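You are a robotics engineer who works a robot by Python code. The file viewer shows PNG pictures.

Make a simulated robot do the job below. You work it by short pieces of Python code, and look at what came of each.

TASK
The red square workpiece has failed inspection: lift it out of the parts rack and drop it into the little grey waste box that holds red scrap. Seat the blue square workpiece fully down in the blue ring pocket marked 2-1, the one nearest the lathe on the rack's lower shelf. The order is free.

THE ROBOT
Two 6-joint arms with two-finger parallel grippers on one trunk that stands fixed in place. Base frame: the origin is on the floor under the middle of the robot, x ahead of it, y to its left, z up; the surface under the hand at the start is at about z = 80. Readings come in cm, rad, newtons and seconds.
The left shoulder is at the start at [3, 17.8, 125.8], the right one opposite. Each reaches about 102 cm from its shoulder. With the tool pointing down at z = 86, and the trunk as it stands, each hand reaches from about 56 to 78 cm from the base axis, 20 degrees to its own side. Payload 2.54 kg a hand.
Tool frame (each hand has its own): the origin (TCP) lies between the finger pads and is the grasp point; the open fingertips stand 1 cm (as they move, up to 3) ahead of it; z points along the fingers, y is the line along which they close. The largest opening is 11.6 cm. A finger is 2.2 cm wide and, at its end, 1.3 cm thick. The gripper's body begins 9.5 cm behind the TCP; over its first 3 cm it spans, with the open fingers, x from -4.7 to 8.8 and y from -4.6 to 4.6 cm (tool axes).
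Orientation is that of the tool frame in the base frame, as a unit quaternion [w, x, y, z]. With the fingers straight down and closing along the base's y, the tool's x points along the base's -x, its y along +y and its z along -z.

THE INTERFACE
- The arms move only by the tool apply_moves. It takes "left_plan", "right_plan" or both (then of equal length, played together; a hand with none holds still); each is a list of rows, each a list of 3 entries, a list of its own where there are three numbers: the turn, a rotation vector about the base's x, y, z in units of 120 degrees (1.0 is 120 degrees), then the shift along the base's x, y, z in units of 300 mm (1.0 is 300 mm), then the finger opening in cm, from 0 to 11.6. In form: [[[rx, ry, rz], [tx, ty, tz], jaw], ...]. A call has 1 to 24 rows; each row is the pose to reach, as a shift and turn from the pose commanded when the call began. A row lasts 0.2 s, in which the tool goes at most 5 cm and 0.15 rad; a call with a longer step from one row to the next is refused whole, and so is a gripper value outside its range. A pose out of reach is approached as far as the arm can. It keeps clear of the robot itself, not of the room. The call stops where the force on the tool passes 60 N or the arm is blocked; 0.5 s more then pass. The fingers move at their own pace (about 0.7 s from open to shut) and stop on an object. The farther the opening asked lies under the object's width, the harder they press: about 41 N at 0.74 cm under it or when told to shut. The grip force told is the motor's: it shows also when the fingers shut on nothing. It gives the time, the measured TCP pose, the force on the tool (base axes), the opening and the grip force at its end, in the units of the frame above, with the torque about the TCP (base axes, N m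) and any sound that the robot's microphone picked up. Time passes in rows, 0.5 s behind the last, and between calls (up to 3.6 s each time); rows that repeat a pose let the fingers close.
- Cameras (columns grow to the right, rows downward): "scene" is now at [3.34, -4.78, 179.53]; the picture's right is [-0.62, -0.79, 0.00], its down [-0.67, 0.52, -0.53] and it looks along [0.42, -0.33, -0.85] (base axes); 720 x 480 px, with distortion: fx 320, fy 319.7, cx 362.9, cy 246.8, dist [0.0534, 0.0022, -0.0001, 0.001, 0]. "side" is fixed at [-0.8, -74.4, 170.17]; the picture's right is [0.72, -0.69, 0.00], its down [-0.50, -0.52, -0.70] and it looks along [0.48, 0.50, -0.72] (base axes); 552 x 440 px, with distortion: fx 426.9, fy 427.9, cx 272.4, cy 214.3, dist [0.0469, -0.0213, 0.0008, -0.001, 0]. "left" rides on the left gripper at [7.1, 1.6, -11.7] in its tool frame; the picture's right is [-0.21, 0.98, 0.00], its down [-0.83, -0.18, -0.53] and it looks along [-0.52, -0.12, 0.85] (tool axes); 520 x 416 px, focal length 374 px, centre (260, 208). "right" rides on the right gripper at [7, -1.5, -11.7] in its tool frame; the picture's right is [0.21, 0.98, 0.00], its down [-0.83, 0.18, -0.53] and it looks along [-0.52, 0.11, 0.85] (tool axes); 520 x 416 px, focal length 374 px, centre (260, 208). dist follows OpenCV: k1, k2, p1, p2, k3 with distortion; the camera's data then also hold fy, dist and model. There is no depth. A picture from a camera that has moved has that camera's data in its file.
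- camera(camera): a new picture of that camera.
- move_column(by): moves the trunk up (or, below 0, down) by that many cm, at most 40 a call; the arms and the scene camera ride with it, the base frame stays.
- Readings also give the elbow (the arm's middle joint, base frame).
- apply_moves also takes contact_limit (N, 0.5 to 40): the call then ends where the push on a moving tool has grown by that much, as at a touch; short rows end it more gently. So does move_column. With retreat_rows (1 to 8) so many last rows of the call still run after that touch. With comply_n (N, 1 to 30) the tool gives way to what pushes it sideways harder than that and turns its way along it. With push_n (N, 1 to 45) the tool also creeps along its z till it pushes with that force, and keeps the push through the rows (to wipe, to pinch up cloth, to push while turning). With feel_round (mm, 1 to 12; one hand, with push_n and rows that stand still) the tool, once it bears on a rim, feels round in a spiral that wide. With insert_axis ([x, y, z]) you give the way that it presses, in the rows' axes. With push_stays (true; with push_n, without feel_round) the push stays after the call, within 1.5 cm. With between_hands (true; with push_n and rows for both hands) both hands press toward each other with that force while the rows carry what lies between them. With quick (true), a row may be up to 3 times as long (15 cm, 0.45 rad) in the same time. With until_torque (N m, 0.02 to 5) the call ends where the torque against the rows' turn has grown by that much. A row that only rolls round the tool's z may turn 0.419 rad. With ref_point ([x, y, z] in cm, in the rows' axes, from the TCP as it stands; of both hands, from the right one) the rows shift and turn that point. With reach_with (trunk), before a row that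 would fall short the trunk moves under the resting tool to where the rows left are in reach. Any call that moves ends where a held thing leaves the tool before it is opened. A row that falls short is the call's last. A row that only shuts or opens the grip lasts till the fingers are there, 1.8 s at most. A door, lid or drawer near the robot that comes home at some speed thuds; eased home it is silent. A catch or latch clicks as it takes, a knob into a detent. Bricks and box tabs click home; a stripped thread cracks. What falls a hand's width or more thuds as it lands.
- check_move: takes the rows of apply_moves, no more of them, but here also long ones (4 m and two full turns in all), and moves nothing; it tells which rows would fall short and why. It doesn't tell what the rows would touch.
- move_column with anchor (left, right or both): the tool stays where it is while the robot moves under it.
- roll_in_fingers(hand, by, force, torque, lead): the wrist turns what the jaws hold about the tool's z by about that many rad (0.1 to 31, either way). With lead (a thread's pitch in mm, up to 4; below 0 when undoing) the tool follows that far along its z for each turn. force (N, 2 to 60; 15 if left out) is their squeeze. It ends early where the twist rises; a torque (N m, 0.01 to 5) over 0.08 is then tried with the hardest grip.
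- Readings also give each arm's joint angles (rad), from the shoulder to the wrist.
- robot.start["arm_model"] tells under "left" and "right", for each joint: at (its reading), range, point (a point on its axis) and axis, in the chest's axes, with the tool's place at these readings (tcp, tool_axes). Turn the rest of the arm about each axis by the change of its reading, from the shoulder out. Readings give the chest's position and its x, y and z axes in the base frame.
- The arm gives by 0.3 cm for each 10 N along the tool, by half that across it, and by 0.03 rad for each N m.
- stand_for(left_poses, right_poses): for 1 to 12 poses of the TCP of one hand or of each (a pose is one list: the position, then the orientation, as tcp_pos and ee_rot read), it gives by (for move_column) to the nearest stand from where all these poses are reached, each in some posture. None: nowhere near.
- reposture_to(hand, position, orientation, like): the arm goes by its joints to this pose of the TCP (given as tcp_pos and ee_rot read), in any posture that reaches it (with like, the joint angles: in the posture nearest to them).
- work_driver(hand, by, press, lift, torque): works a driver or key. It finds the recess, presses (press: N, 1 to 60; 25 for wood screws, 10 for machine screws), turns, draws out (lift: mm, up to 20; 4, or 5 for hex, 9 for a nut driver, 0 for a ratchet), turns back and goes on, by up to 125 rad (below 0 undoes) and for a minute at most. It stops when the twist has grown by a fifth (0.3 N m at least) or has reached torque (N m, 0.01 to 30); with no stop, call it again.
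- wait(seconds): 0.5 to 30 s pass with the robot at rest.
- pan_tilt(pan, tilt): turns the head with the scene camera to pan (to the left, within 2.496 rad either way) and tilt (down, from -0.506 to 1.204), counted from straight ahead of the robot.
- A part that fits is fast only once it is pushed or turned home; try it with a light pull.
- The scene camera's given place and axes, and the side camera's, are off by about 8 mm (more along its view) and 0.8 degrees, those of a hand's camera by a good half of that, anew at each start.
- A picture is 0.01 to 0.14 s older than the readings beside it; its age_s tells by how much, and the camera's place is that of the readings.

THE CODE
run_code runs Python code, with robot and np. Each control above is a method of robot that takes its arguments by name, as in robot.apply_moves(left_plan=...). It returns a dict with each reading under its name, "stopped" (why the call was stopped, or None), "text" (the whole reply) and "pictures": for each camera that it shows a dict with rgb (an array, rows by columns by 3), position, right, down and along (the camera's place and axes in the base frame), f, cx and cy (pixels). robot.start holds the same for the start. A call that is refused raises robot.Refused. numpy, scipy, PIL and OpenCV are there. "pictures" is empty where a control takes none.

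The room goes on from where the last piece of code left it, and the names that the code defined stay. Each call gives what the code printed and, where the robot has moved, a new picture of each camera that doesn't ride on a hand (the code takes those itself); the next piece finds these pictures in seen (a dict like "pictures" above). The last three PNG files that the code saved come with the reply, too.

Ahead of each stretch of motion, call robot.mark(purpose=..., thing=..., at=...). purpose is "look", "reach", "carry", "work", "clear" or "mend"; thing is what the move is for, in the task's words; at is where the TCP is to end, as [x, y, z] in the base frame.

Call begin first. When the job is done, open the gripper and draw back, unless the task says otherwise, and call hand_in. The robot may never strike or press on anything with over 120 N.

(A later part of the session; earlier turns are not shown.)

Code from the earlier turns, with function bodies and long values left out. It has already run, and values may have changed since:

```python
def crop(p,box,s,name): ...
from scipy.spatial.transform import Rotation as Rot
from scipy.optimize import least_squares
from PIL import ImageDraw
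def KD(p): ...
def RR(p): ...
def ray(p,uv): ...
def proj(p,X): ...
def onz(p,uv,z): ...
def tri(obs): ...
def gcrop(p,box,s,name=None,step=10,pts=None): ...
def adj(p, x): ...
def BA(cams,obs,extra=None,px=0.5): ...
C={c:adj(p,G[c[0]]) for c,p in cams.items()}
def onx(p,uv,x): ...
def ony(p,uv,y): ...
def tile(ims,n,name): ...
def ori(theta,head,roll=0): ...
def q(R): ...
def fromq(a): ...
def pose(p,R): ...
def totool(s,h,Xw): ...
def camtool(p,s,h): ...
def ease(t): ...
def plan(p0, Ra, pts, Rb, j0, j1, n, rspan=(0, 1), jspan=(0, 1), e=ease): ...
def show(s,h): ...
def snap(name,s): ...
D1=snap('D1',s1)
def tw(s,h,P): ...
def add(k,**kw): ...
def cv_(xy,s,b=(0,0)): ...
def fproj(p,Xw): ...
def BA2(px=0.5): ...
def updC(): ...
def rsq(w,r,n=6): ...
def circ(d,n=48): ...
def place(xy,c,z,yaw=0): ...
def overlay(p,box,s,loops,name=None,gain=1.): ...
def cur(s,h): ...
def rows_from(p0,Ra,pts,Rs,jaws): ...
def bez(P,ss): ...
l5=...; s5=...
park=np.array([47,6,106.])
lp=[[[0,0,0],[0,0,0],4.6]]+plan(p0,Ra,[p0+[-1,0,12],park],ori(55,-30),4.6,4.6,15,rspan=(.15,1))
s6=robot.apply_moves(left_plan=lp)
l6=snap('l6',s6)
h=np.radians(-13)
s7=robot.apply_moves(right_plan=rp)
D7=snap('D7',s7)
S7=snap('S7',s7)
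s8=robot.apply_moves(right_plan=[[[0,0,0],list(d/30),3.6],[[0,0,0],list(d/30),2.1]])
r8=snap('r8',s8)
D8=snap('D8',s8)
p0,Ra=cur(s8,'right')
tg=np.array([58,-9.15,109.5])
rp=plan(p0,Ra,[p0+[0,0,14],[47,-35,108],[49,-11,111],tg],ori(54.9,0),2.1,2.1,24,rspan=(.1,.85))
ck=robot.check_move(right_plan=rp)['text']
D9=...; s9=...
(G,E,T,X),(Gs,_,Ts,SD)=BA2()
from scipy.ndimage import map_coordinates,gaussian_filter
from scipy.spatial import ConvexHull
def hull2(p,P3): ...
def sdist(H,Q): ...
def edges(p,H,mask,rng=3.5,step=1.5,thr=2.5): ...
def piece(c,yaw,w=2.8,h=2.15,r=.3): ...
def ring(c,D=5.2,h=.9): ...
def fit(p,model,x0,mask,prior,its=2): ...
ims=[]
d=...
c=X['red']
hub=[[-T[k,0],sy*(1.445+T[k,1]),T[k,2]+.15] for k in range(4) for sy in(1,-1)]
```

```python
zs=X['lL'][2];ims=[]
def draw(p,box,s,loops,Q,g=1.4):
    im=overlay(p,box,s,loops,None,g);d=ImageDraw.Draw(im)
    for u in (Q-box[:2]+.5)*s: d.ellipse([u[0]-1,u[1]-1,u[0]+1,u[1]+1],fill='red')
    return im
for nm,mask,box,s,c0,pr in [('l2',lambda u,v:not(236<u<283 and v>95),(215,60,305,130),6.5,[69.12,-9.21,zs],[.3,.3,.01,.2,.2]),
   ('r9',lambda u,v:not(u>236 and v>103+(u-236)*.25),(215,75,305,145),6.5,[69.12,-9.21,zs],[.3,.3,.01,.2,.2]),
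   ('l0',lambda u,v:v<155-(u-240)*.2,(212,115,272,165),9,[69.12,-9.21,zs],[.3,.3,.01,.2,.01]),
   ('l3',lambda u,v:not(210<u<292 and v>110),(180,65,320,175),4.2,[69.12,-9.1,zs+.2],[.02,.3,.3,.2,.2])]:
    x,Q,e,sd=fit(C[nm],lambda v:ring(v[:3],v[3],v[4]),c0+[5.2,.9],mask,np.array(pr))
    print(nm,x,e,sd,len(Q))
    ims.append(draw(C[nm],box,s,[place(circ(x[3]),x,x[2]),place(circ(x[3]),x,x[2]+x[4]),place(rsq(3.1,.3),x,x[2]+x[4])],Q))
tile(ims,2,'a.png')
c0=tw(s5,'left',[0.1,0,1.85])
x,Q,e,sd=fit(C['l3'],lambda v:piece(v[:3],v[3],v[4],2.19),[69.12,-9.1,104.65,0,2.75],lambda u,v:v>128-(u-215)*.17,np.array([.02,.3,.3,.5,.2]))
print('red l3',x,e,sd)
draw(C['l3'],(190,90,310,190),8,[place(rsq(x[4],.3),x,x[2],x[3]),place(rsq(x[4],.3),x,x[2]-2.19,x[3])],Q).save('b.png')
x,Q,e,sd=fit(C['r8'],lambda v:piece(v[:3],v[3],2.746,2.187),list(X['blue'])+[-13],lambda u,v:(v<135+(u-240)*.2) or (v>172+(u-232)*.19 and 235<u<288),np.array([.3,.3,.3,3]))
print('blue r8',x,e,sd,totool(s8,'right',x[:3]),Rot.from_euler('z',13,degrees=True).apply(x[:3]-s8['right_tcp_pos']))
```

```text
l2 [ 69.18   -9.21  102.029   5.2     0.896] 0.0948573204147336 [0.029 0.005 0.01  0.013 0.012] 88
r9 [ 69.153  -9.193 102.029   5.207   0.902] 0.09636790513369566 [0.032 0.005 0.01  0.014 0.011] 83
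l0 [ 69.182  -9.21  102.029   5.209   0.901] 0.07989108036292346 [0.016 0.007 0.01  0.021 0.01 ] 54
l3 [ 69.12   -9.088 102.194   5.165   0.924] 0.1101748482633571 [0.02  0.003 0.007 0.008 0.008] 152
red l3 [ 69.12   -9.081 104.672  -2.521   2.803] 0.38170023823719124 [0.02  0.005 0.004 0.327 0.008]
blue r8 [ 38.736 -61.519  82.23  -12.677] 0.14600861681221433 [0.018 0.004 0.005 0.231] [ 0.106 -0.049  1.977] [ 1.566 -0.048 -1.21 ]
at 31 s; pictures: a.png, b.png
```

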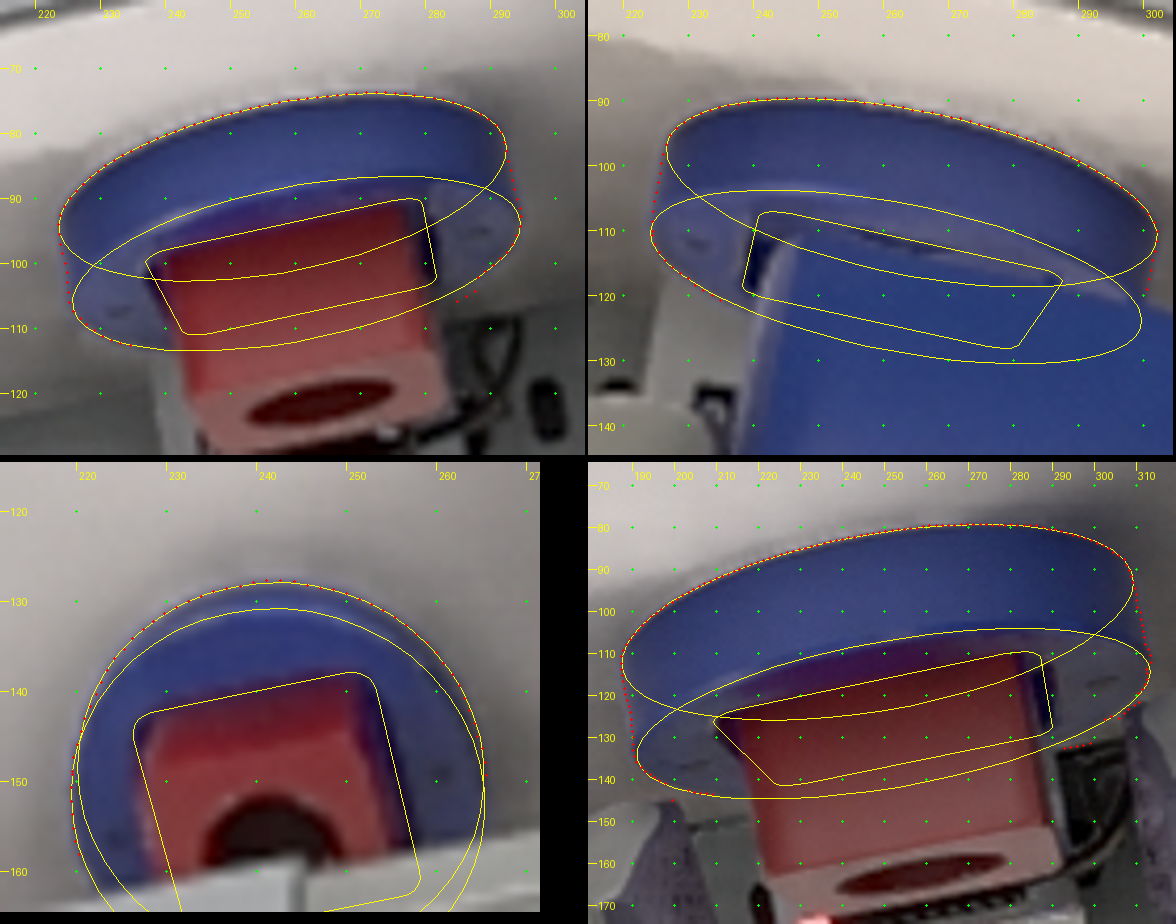

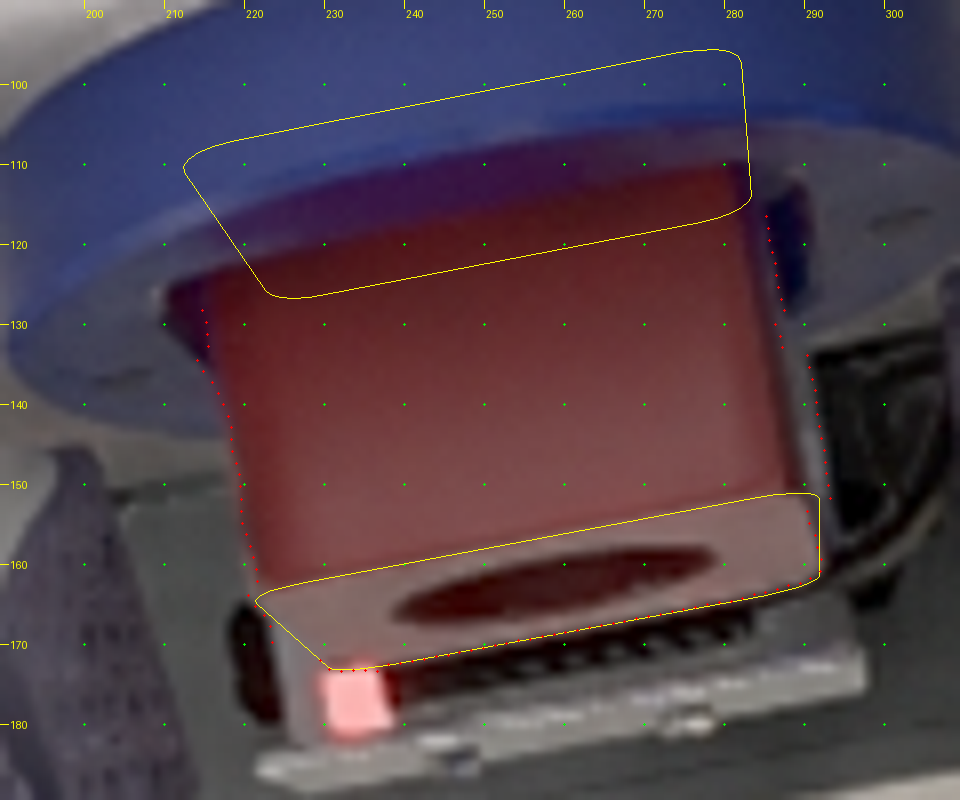

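```python
p0,Ra=cur(s9,'right');tg=np.array([67.64,-9.16,106.72])
rp=plan(p0,Ra,[[65,-9.16,107.9],tg],ori(55,0),2.1,2.1,11)
ck=robot.check_move(right_plan=rp)['text'];print(ck);assert ck.startswith('every row')
robot.mark(purpose='carry',thing='blue square workpiece',at=list(tg))
s10=robot.apply_moves(right_plan=rp);show(s10,'right')
r10=snap('r10',s10);l10=snap('l10',s10);D10=snap('D10',s10)
x,Q,e,sd=fit(C['r10'],lambda v:ring(v[:3],5.2,.9),[69.16,-9.2,zs],lambda u,v:not(238<u<316 and v>104+(u-244)*.2),np.array([.3,.3,.3]),3)
print('ring',x,e,sd,len(Q));xr=x
pc=tw(s10,'right',[0.13,-0.04,1.94]);print('piece top centre',pc)
draw(C['r10'],(200,55,360,195),6.5,[place(circ(5.2),x,x[2]),place(circ(5.2),x,x[2]+.9),place(rsq(3.1,.3),x,x[2]+.9)],Q).save('a.png')
gcrop(r10,(200,55,360,195),6.5,'b.png')
tile([overlay(l10,(228,160,298,220),9,[],None,1.4),overlay(D10,(255,95,325,155),9,[],None,1.4)],2,'c.png')
```

```text
every row is in reach
right stop: None pos [67.73, -9.08, 106.69] tilt 55.28 head 0.26 yz -0.00 F [0.7, 0.1, -0.2] M [0.02, -0.01, 0.02] open 2.89 grip 32.5
ring [ 69.056  -9.258 101.957] 0.10991301267011333 [0.01  0.002 0.004] 164
piece top centre [ 69.251  -9.113 105.478]
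at 33 s; pictures: scene, side, a.png, b.png, c.png
```

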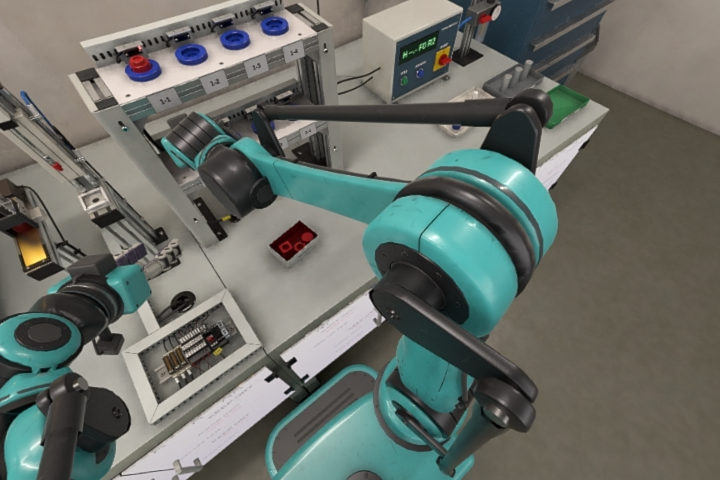

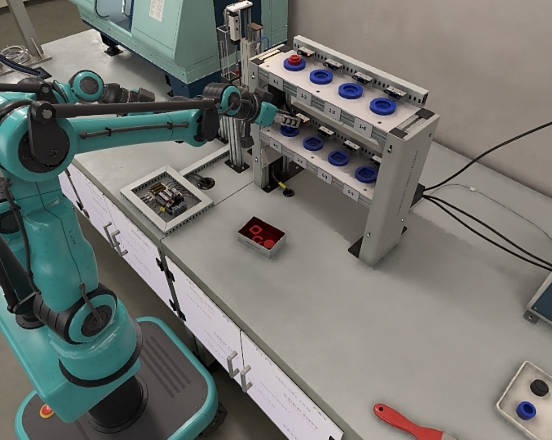

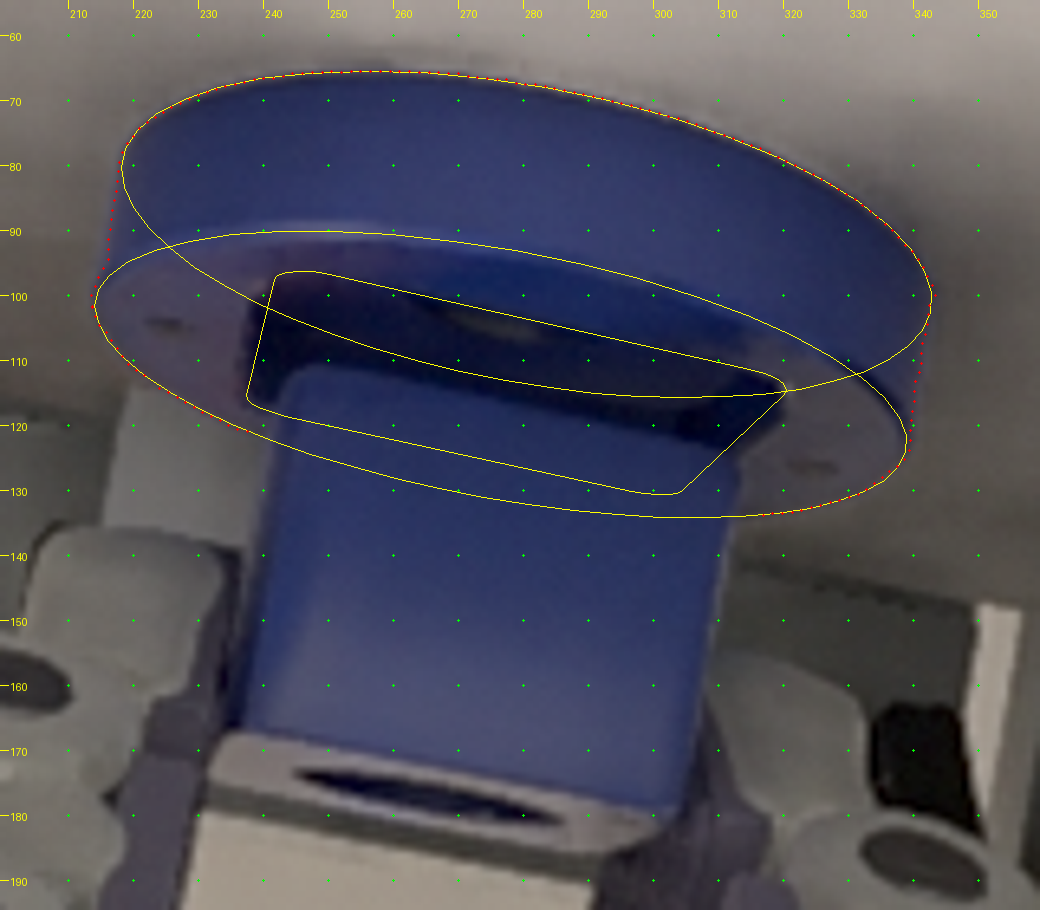

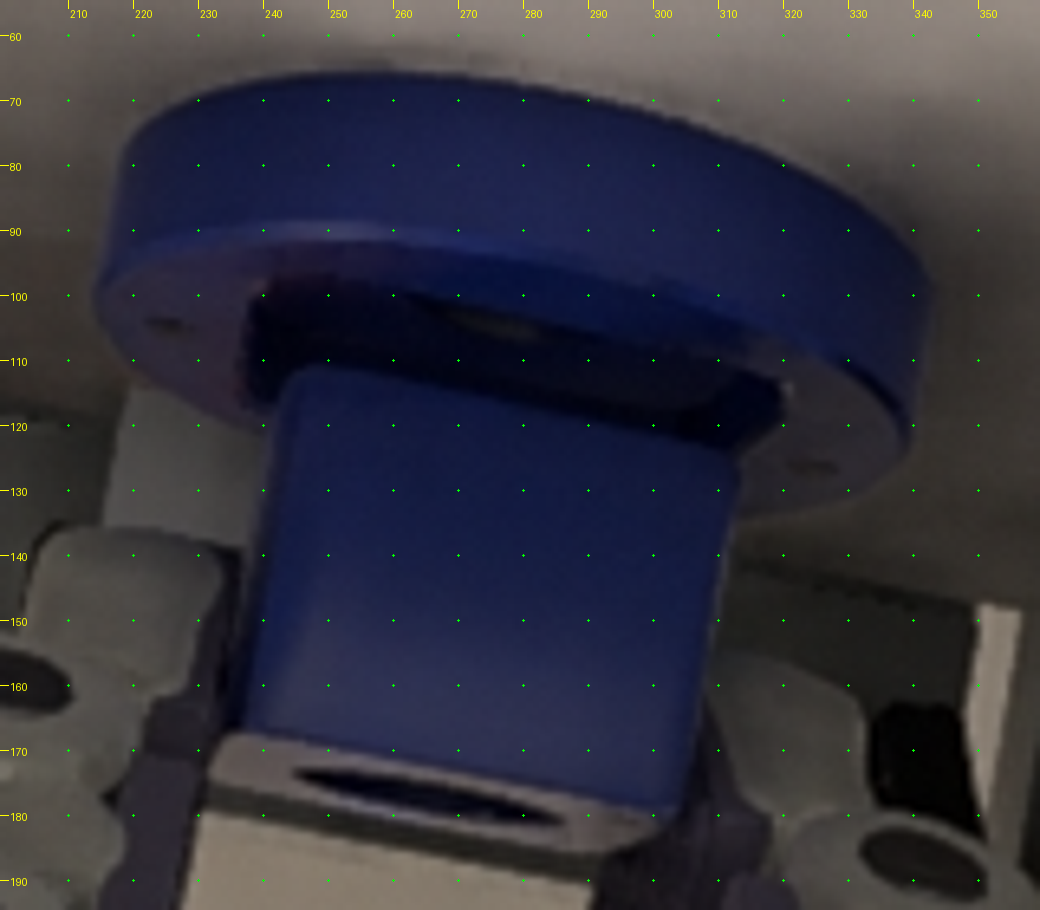

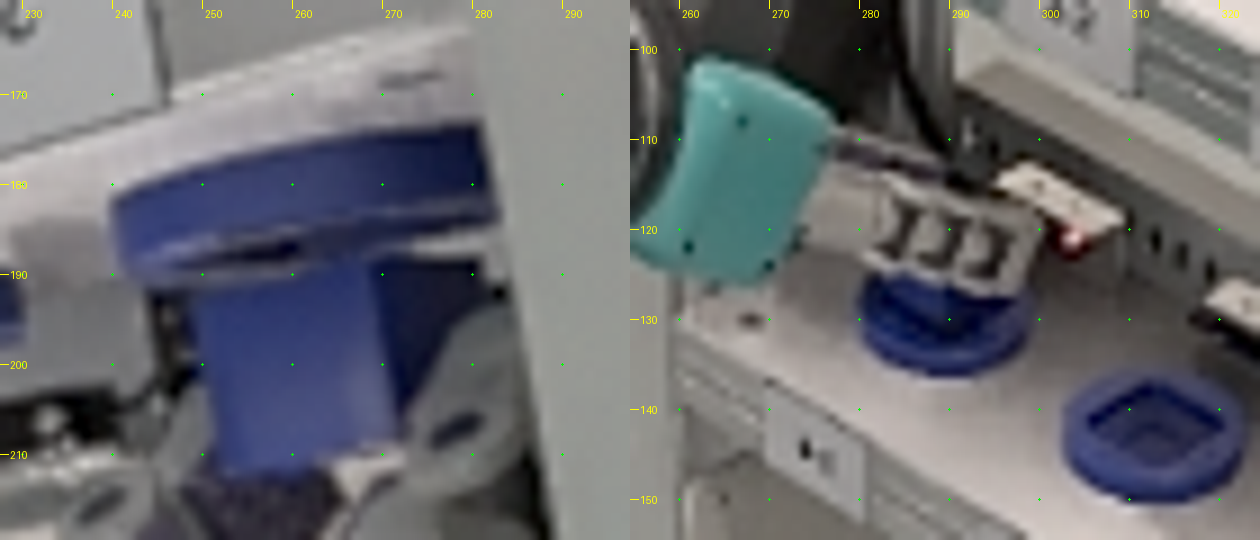

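```python
xl,Q,e,sd=fit(C['l10'],lambda v:ring(v[:3],5.2,.9),[69.16,-9.2,zs],lambda u,v:u<278 and (v<184 or u<243),np.array([.05,.3,.3]),3)
print(xl,e,sd)
off=pc-xr;print(off)
ims=[]
for dx in (0,):
    c=xl+off+[dx,0,0]
    H=hull2(C['l10'],piece(c,.3,2.75,2.19))
    Qp=edges(C['l10'],H,lambda u,v:u<254 and 194<v<210,2.5,1)
    print('left edge resid px',sdist(H,Qp))
    ims.append(draw(C['l10'],(232,165,292,220),14,[place(circ(5.2),xl,xl[2]),place(circ(5.2),xl,xl[2]+.9),place(rsq(2.75,.3),c,c[2],.3),place(rsq(2.75,.3),c,c[2]-2.19,.3)],np.r_[Q,Qp]))
print('px per cm x',fproj(C['l10'],c+[1,0,0])-fproj(C['l10'],c))
tile(ims,1,'a.png')
overlay(C['r10'],(200,85,360,195),6.5,[place(rsq(2.75,.3),pc,pc[2],.3),place(rsq(2.75,.3),pc,pc[2]-2.19,.3)],'b.png',1.5)
```

```text
[ 69.158  -9.209 101.988] 0.09921296658891858 [0.05  0.044 0.011]
[0.195 0.145 3.521]
left edge resid px [-1.2  2.1  2.1  2.1  2.2  2.2  2.1  2.2  2.1  2.2  2.2]
px per cm x [[ 5.073 -0.495]]
at 33 s; pictures: a.png, b.png
```

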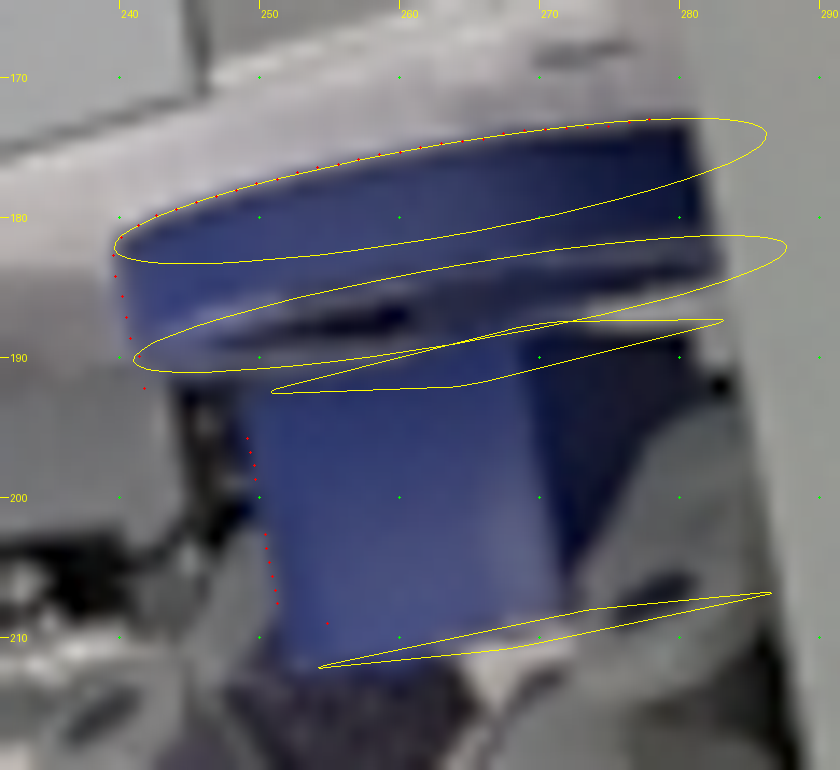

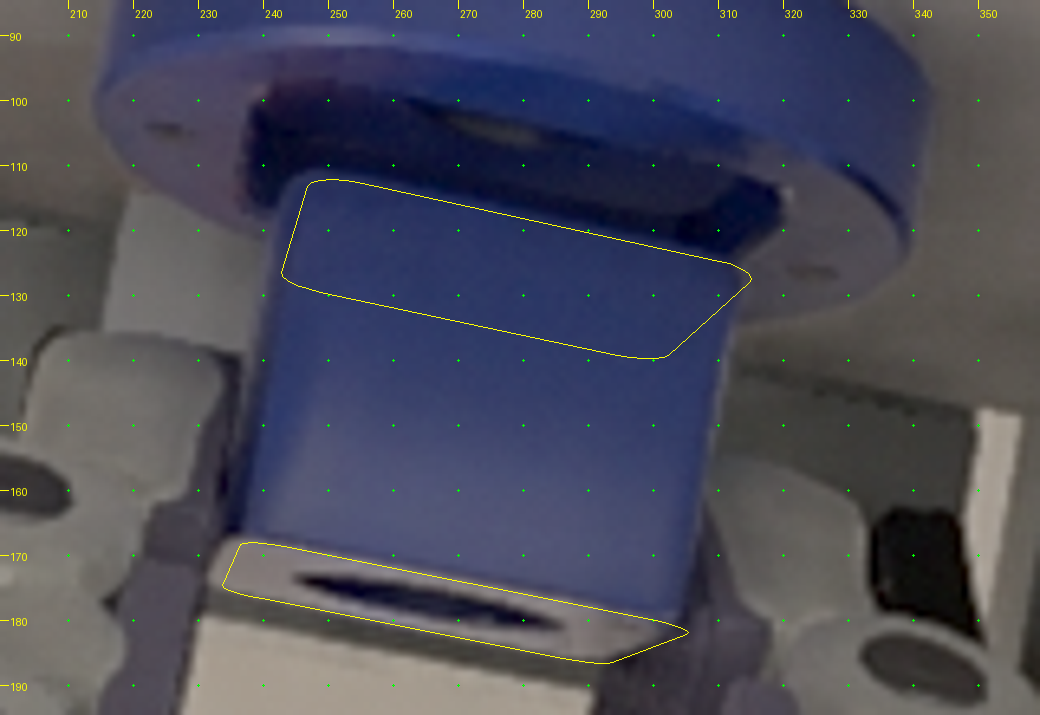

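```python
def avg(cam,n=6):
    ps=[robot.camera(camera=cam)['pictures'][cam] for _ in range(n)];p=dict(ps[-1]);p['rgb']=np.mean([a['rgb'] for a in ps],0).round().astype(np.uint8);return p
for nm,cam in(('r10','right'),('l10','left'),('D10','side')): C[nm]['rgb']=avg(cam)['rgb']
def withimg(p,rgb): q_=dict(p);q_['rgb']=rgb;return q_
def bore(p,c,d,pr): return fit(p,lambda v:place(circ(v[3],64),v,v[2]),list(c)+[d],lambda u,v:True,np.array(pr),3)
def bore_len(p,c0,c1):
    # half-level length of the dark bore along its long axis
    img=p['rgb'].astype(float).sum(2);c0=np.array(c0,float);c1=np.array(c1,float);t=(c1-c0)/np.linalg.norm(c1-c0)
    d=np.arange(-5,np.linalg.norm(c1-c0)+5,.05);pr=map_coordinates(img,(c0+d[:,None]*t)[:,::-1].T,order=1)
    return d,pr
# ring and red piece in the left camera
x4,Q4,e,sd=fit(C['l4'],lambda v:ring(v[:3],5.2,.9),[69.2,-9.15,zs+.1],lambda u,v:not(205<u<292 and v>108) and not(u<215 and v>139) and not(u>285 and v>119),np.array([.3,.3,.3]),3);print('ring l4',x4,e,sd)
x3,Q3,e,sd=fit(C['l3'],lambda v:ring(v[:3],5.2,.9),[69.2,-9.09,zs+.15],lambda u,v:not(208<u<292 and v>108),np.array([.3,.3,.3]),3);print('ring l3',x3,e,sd)
ims=[]
for w in (2.7,):
    ims.append(overlay(withimg(C['l4'],l5['rgb']),(205,90,305,180),6.2,[place(rsq(w,.3),x4,x4[2]+2.5),place(rsq(w,.3),x4,x4[2]+.3)],None,1.7))
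    ims.append(overlay(withimg(C['l4'],l5['rgb']),(205,90,305,180),6.2,[],None,1.7))
    ims.append(overlay(C['l9'],(180,205,260,285),7,[],None,1.3))
    ims.append(overlay(C['l10'],(230,165,290,220),10,[],None,1.6))
tile(ims,2,'a.png')
hubs=np.array([[T[k,0],1.43+T[k,1],T[k,2]+.12] for k in range(3)])
print('hubs l10',fproj(C['l10'],tw(s10,'right',hubs)),'l9',fproj(C['l9'],tw(s9,'right',hubs)))
for nm,c in(('l3',x3+[0,0,2.5]),('l4',x4+[0,0,2.5]),('l2',[69.18,-9.21,104.5]),('r2',X['blue']),('r7',X['blue']),('r10',pc+[0,-.06,0])):
    xb,Qb,e,sd=bore(C[nm],c,1.68,[.005,.3,.3,.3]);print('bore',nm,xb,e,sd)
tile([overlay(D1,(272,112,307,142),16,[],None,1.7),overlay(C['D10'],(272,112,307,142),16,[],None,1.7),overlay(D9,(272,112,307,142),16,[],None,1.7),overlay(C['l0'],(218,122,268,165),11,[place(rsq(2.72,.3),[69.18,-9.21],104.53),place(circ(1.68),[69.18,-9.21],104.53)],None,1.5)],2,'b.png')
```

```text
ring l4 [ 69.159  -9.179 102.003] 0.09799010045964957 [0.013 0.003 0.006]
ring l3 [ 69.182  -9.095 102.177] 0.10231200769982741 [0.011 0.002 0.004]
hubs l10 [[280.614 206.692]
 [272.243 221.656]
 [262.824 238.094]] l9 [[217.803 245.679]
 [203.618 267.526]
 [187.263 292.222]]
bore l3 [ 69.182  -9.106 104.727   2.379] 0.3168434752025282 [0.005 0.028 0.003 0.028]
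bore l4 [ 69.159  -9.062 104.565   2.357] 0.2941929152106779 [0.005 0.017 0.003 0.025]
bore l2 [ 69.18   -9.354 104.615   2.397] 0.31052932149158546 [0.005 0.018 0.007 0.028]
bore r2 [ 38.607 -61.612  82.386   2.216] 0.3602267262939183 [0.005 0.026 0.007 0.028]
bore r7 [ 38.607 -61.473  82.281   2.331] 0.2845057458189711 [0.005 0.03  0.003 0.033]
bore r10 [ 69.251  -9.181 105.463   1.689] 0.16145246794626572 [0.005 0.013 0.002 0.02 ]
at 33 s; pictures: a.png, b.png
```

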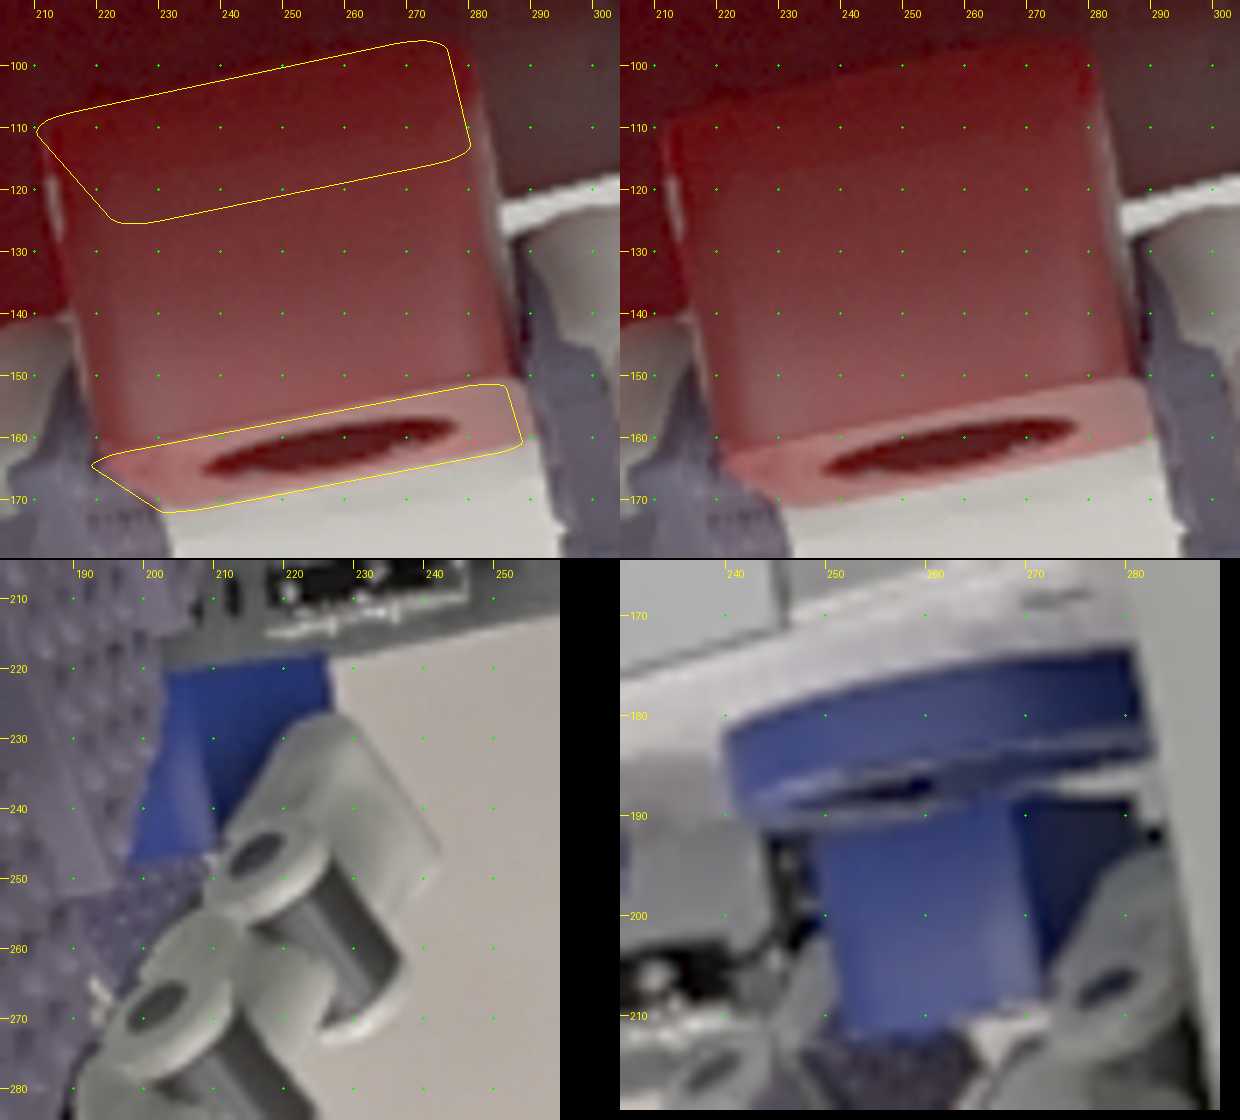

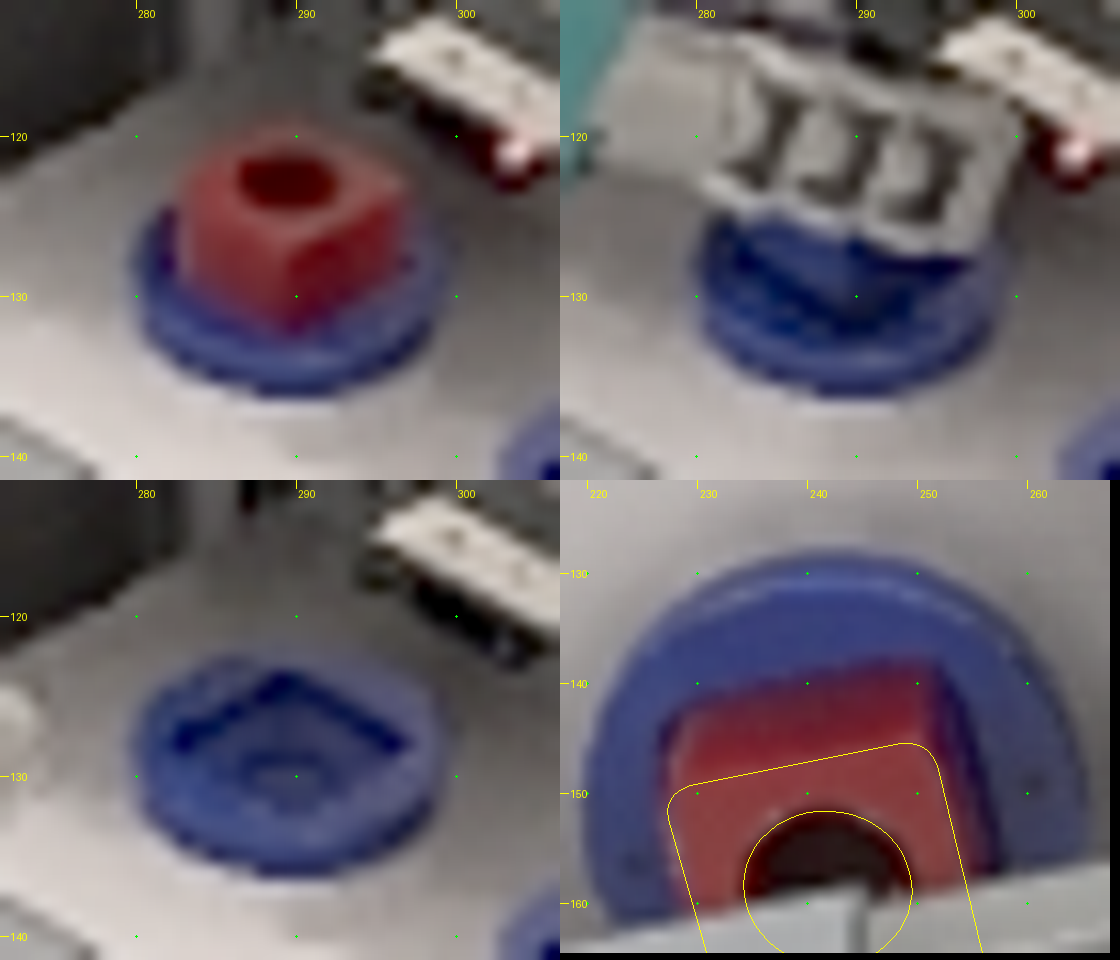

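```python
def tocam(p,Xw): return RR(p)@(np.array(Xw)-p['position'])
def fromcam(p,Xc): return RR(p).T@Xc+p['position']
xr,Q,e,sd=fit(C['r10'],lambda v:ring(v[:3],5.2,.9),xr,lambda u,v:not(238<u<316 and v>104+(u-244)*.2),np.array([.3,.3,.3]),3)
for w,hh in((2.746,2.187),(2.7,2.18),(2.7,2.2)):
    x,Q,e,sd=fit(C['r8'],lambda v:piece(v[:3],v[3],w,hh),list(X['blue'])+[-13],lambda u,v:(v<135+(u-240)*.2) or (v>172+(u-232)*.19 and 235<u<288),np.array([.3,.3,.3,3]))
    print(w,hh,fromcam(C['r10'],tocam(C['r8'],x[:3]))-xr,e)
def bore2(p,uv,x):
    c=onx(p,uv,x);v=np.r_[c,1.66];v0=v.copy()
    for it in range(3):
        Qb=edges(p,hull2(p,place(circ(v[3],96),v,v[2])),lambda u,v:True,1.3,.7)
        s=least_squares(lambda a:np.r_[sdist(hull2(p,place(circ(a[3],96),a,a[2])),Qb)/.3,(a[0]-x)/.001],v,loss='soft_l1');v=s.x
    return v
for nm,uv,xx,ref in(('l3',(258.6,162.3),x3[0],x3),('l4',(257.8,161.7),x4[0],x4),('l2',(263.9,121.5),69.18,np.array([69.18,-9.21,zs])),('r10',(266,177.4),xr[0],xr),('r2',(262.7,89.5),38.607,X['blue'])):
    v=bore2(C[nm],uv,xx);print(nm,v[:3]-ref,v[3])
tile([overlay(C['l3'],(232,150,286,174),20,[],None,1.5),overlay(withimg(C['l4'],l5['rgb']),(231,150,285,174),20,[],None,1.5),overlay(C['r10'],(239,165,293,189),20,[],None,1.5)],1,'a.png')
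print(tocam(C['l3'],x3+[0,0,2.5]),tocam(C['l4'],x4+[0,0,2.5]),tocam(C['r10'],xr+[0,0.08,3.5]))
```

```text
2.746 2.187 [0.109 0.054 3.513] 0.14600861681221433
2.7 2.18 [0.004 0.043 3.53 ] 0.11408778693984652
2.7 2.2 [0.106 0.056 3.518] 0.10331117938891804
l3 [0.    0.006 2.474] 1.7170143627306356
l4 [0.    0.075 2.487] 1.7182889511486634
l2 [-0.     0.005  2.47 ] 1.6817526948958839
r10 [-0.     0.056  3.53 ] 1.649096966745147
r2 [0.    0.015 0.033] 1.711173535413398
[-0.049 -1.872 15.754] [-0.168 -1.911 15.785] [ 0.271 -1.286 15.433]
at 33 s; pictures: a.png
```

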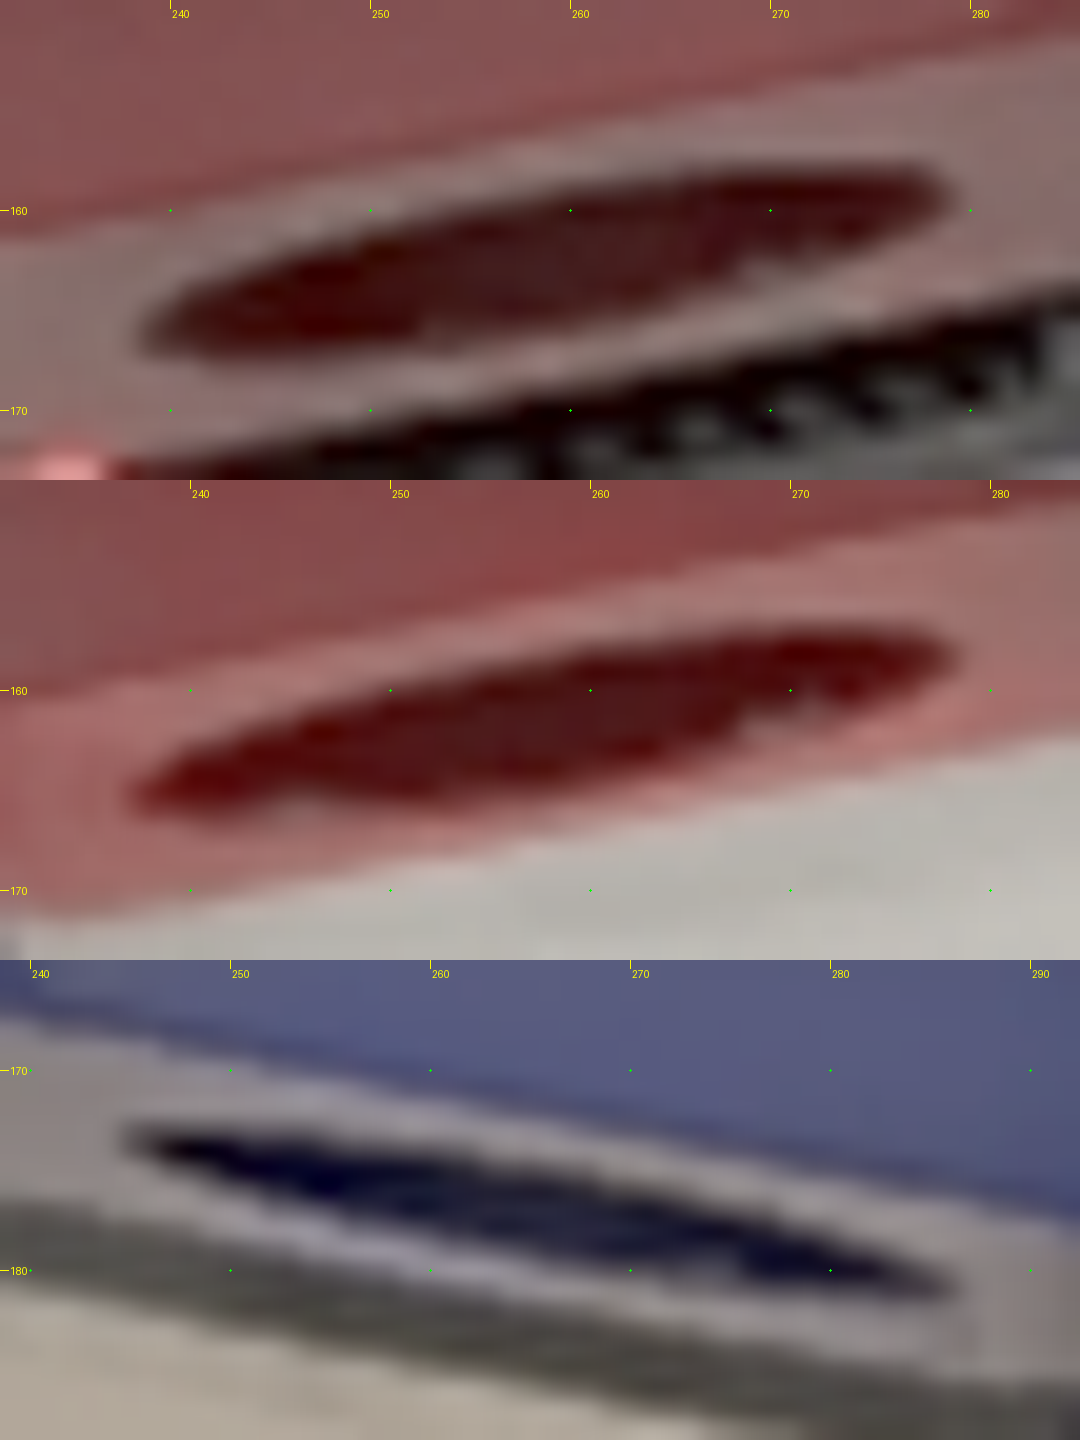

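```python
p0,Ra=cur(s10,'right')
dz=[.12,.3,.5,.68,.82,.93,1.02,1.09,1.15,1.2,1.25]
rp=[[[0,0,0],[-.01/30*min(1,d/.3),-.05/30*min(1,d/.3),-d/30],2.1] for d in dz]
robot.mark(purpose='carry',thing='blue square workpiece',at=[float(v) for v in p0+[-.01,-.05,-1.06]])
s11=robot.apply_moves(right_plan=rp,contact_limit=5);show(s11,'right');print(s11['text'])
r11=snap('r11',s11);l11=snap('l11',s11);D11=snap('D11',s11)
x11,Q,e,sd=fit(C['r11'],lambda v:ring(v[:3],5.2,.9),[69.1,-9.23,zs-.04],lambda u,v:v<128+(u-212)*.18 and not(235<u<315 and v>118+(u-240)*.2),np.array([.3,.3,.3]),3)
v=bore2(C['r11'],(266,177.4),x11[0]);print(x11,e,v[:3]-x11)
overlay(C['r11'],(195,70,355,200),6.5,[],'a.png',1.5)
tile([overlay(l11,(228,160,298,220),9,[],None,1.4),overlay(D11,(255,95,325,155),9,[],None,1.4)],2,'c.png')
```

```text
right stop: stopped in row 11 (right hand): the force on the tool changed by as much as was asked; the commanded pose now lies on the row's line, as far along as the tool got pos [67.7, -9.21, 105.81] tilt 55.28 head 0.26 yz -0.00 F [-0.7, 1.3, 0.0] M [-0.01, 0.04, -0.01] open 2.89 grip 31.9
time_s: 36.1
left_tcp_pos: [47.01, 6.05, 106.02]
left_ee_rot: [0.443, 0.227, 0.859, -0.119]
left_wrist_force: [-0.4, 0.7, -1.0]
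left_moment: [0.03, 0.0, 0.01]
left_opening: 4.66
left_grasp_force: 0.0
left_joint angles: [-0.07, -0.401, 0.0, 1.95, 0.555, 0.742, -0.696]
left_elbow: [-10.95, 18.91, 132.37]
right_tcp_pos: [67.7, -9.21, 105.81]
right_ee_rot: [0.464, -0.002, 0.886, 0.001]
right_wrist_force: [-0.7, 1.3, 0.0]
right_moment: [-0.01, 0.04, -0.01]
right_opening: 2.89
right_grasp_force: 31.9
right_joint angles: [-0.188, 0.171, 0.0, 2.04, -0.258, 0.628, 0.314]
right_elbow: [8.92, -16.69, 134.46]
right joints allow a turn about the tool's z of: [2.618, -3.316]
trunk travel left (down, up): [-4.6, 49.4]
chest position: [0.16, 0.01, 99.77]
chest axes: [[1.0, 0.0, -0.0018], [0.0, 1.0, -0.0001], [0.0018, 0.0001, 1.0]]
head pan, tilt: [-0.663, 1.007]
stopped in row 11 (right hand): the force on the tool changed by as much as was asked; the commanded pose now lies on the row's line, as far along as the tool got
[ 69.134  -9.303 102.05 ] 0.14995389509853901 [0.    0.004 2.478]
at 36 s; pictures: scene, side, a.png, c.png
```

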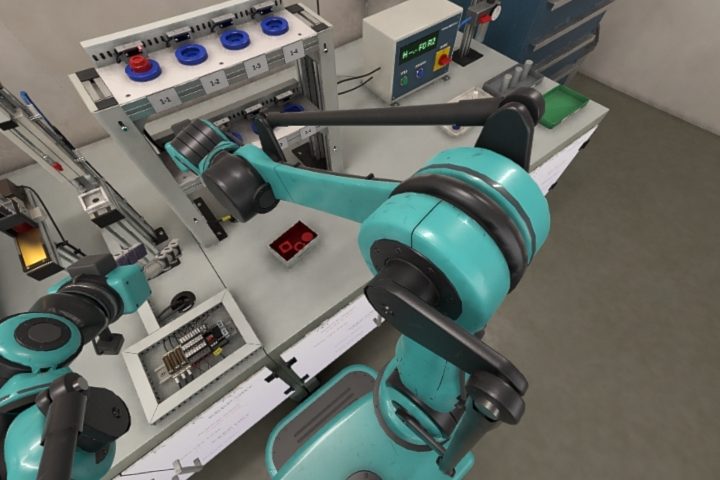

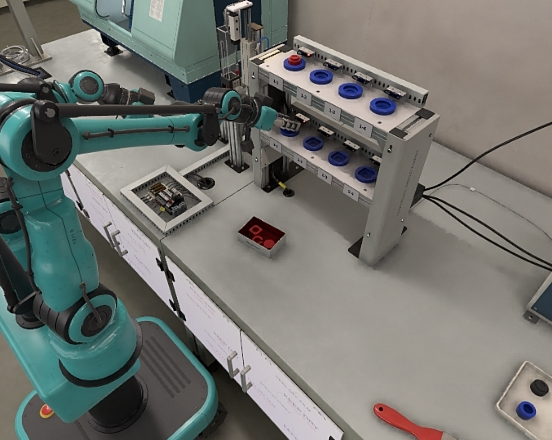

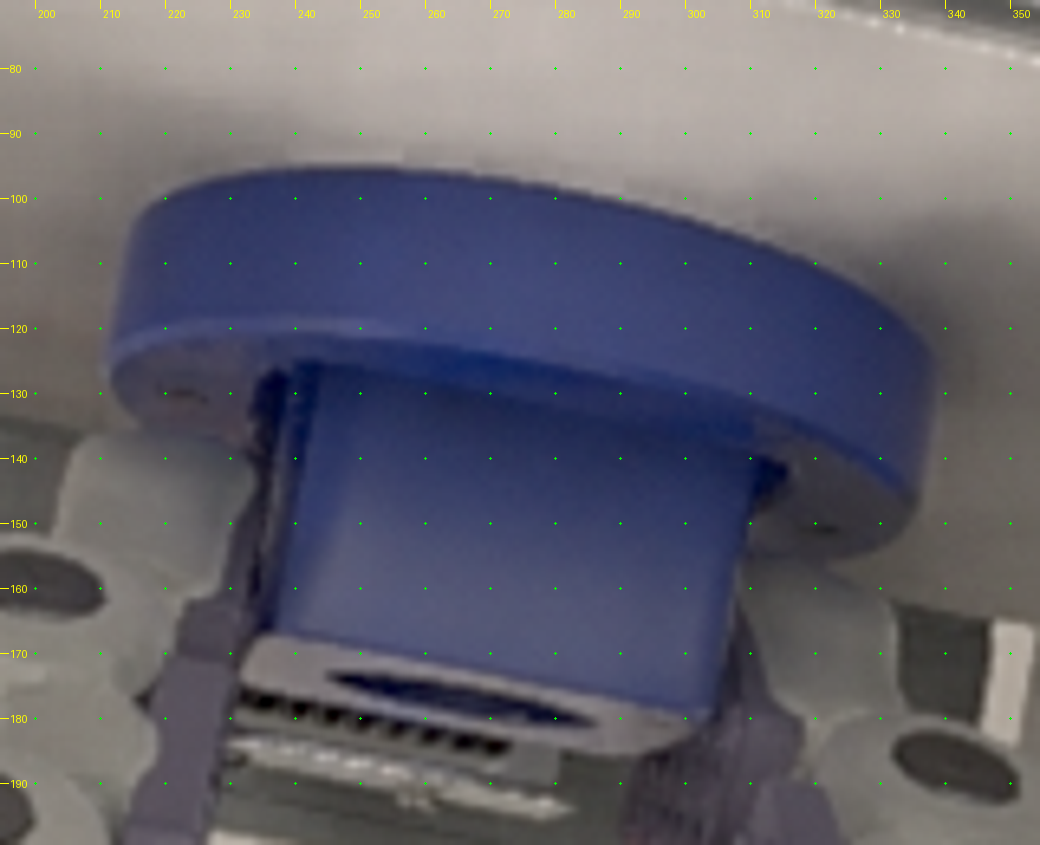

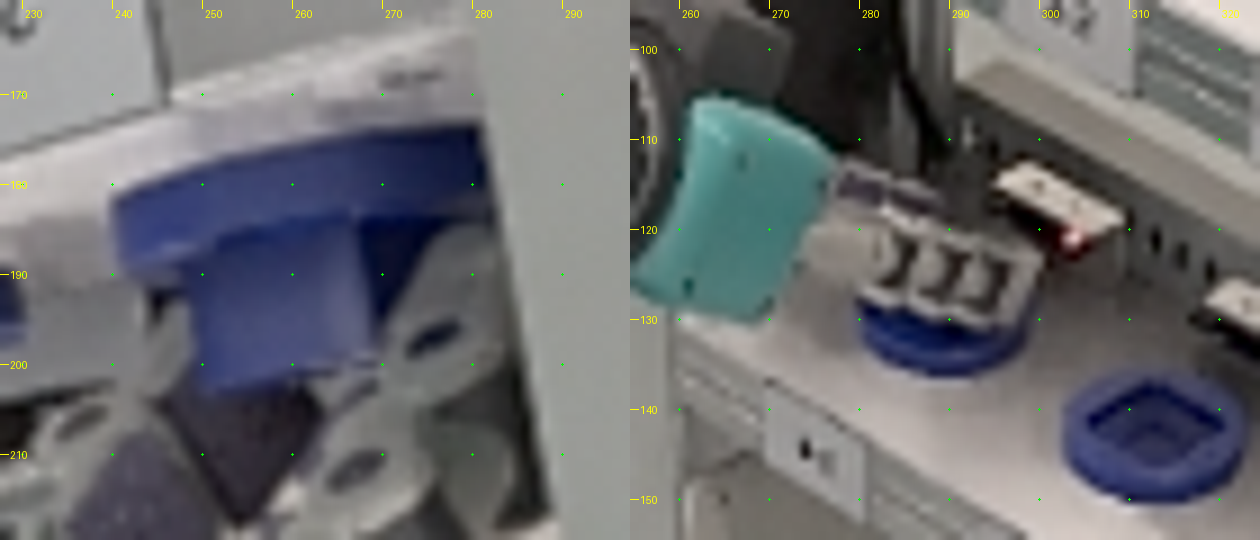

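```python
p0,Ra=cur(s11,'right');tg=np.array([54.5,-10.5,111.])
rp=[[[0,0,0],[0,0,0],4.6]]+plan(p0,Ra,[p0+[-3.6,0,2.0],p0+[-8,0,3.6],tg],Ra,4.6,4.6,11)
for k,j in zip((-3,-2,-1),(5.8,7,8)): rp[k][2]=j
ck=robot.check_move(right_plan=rp)['text'];print(ck);assert ck.startswith('every row')
robot.mark(purpose='clear',thing='blue square workpiece',at=list(tg))
s12=robot.apply_moves(right_plan=rp);show(s12,'right');show(s12,'left')
r12=snap('r12',s12);D12=snap('D12',s12);l12=snap('l12',s12)
c=np.array([69.16,-9.21,zs])
overlay(C['r12'],(200,20,380,170),6,[place(circ(5.2),c,c[2]),place(rsq(2.7,.3),c,c[2]+2.48)],'a.png',1.4)
tile([overlay(D1,(265,100,325,150),9,[],None,1.4),overlay(D12,(265,100,325,150),9,[],None,1.4),overlay(D1,(230,210,290,260),9,[],None,1.2),overlay(D12,(230,210,290,260),9,[],None,1.2)],2,'b.png')
```

```text
every row is in reach
right stop: None pos [54.53, -10.51, 110.83] tilt 55.03 head 0.15 yz 0.05 F [-0.2, 0.0, -0.8] M [0.03, -0.03, -0.01] open 7.96 grip 0.0
left stop: None pos [47.0, 6.03, 106.02] tilt 54.61 head -29.70 yz -0.19 F [0.0, 0.2, 0.1] M [-0.01, 0.0, 0.01] open 4.66 grip 0.1
at 39 s; pictures: scene, side, a.png, b.png
```

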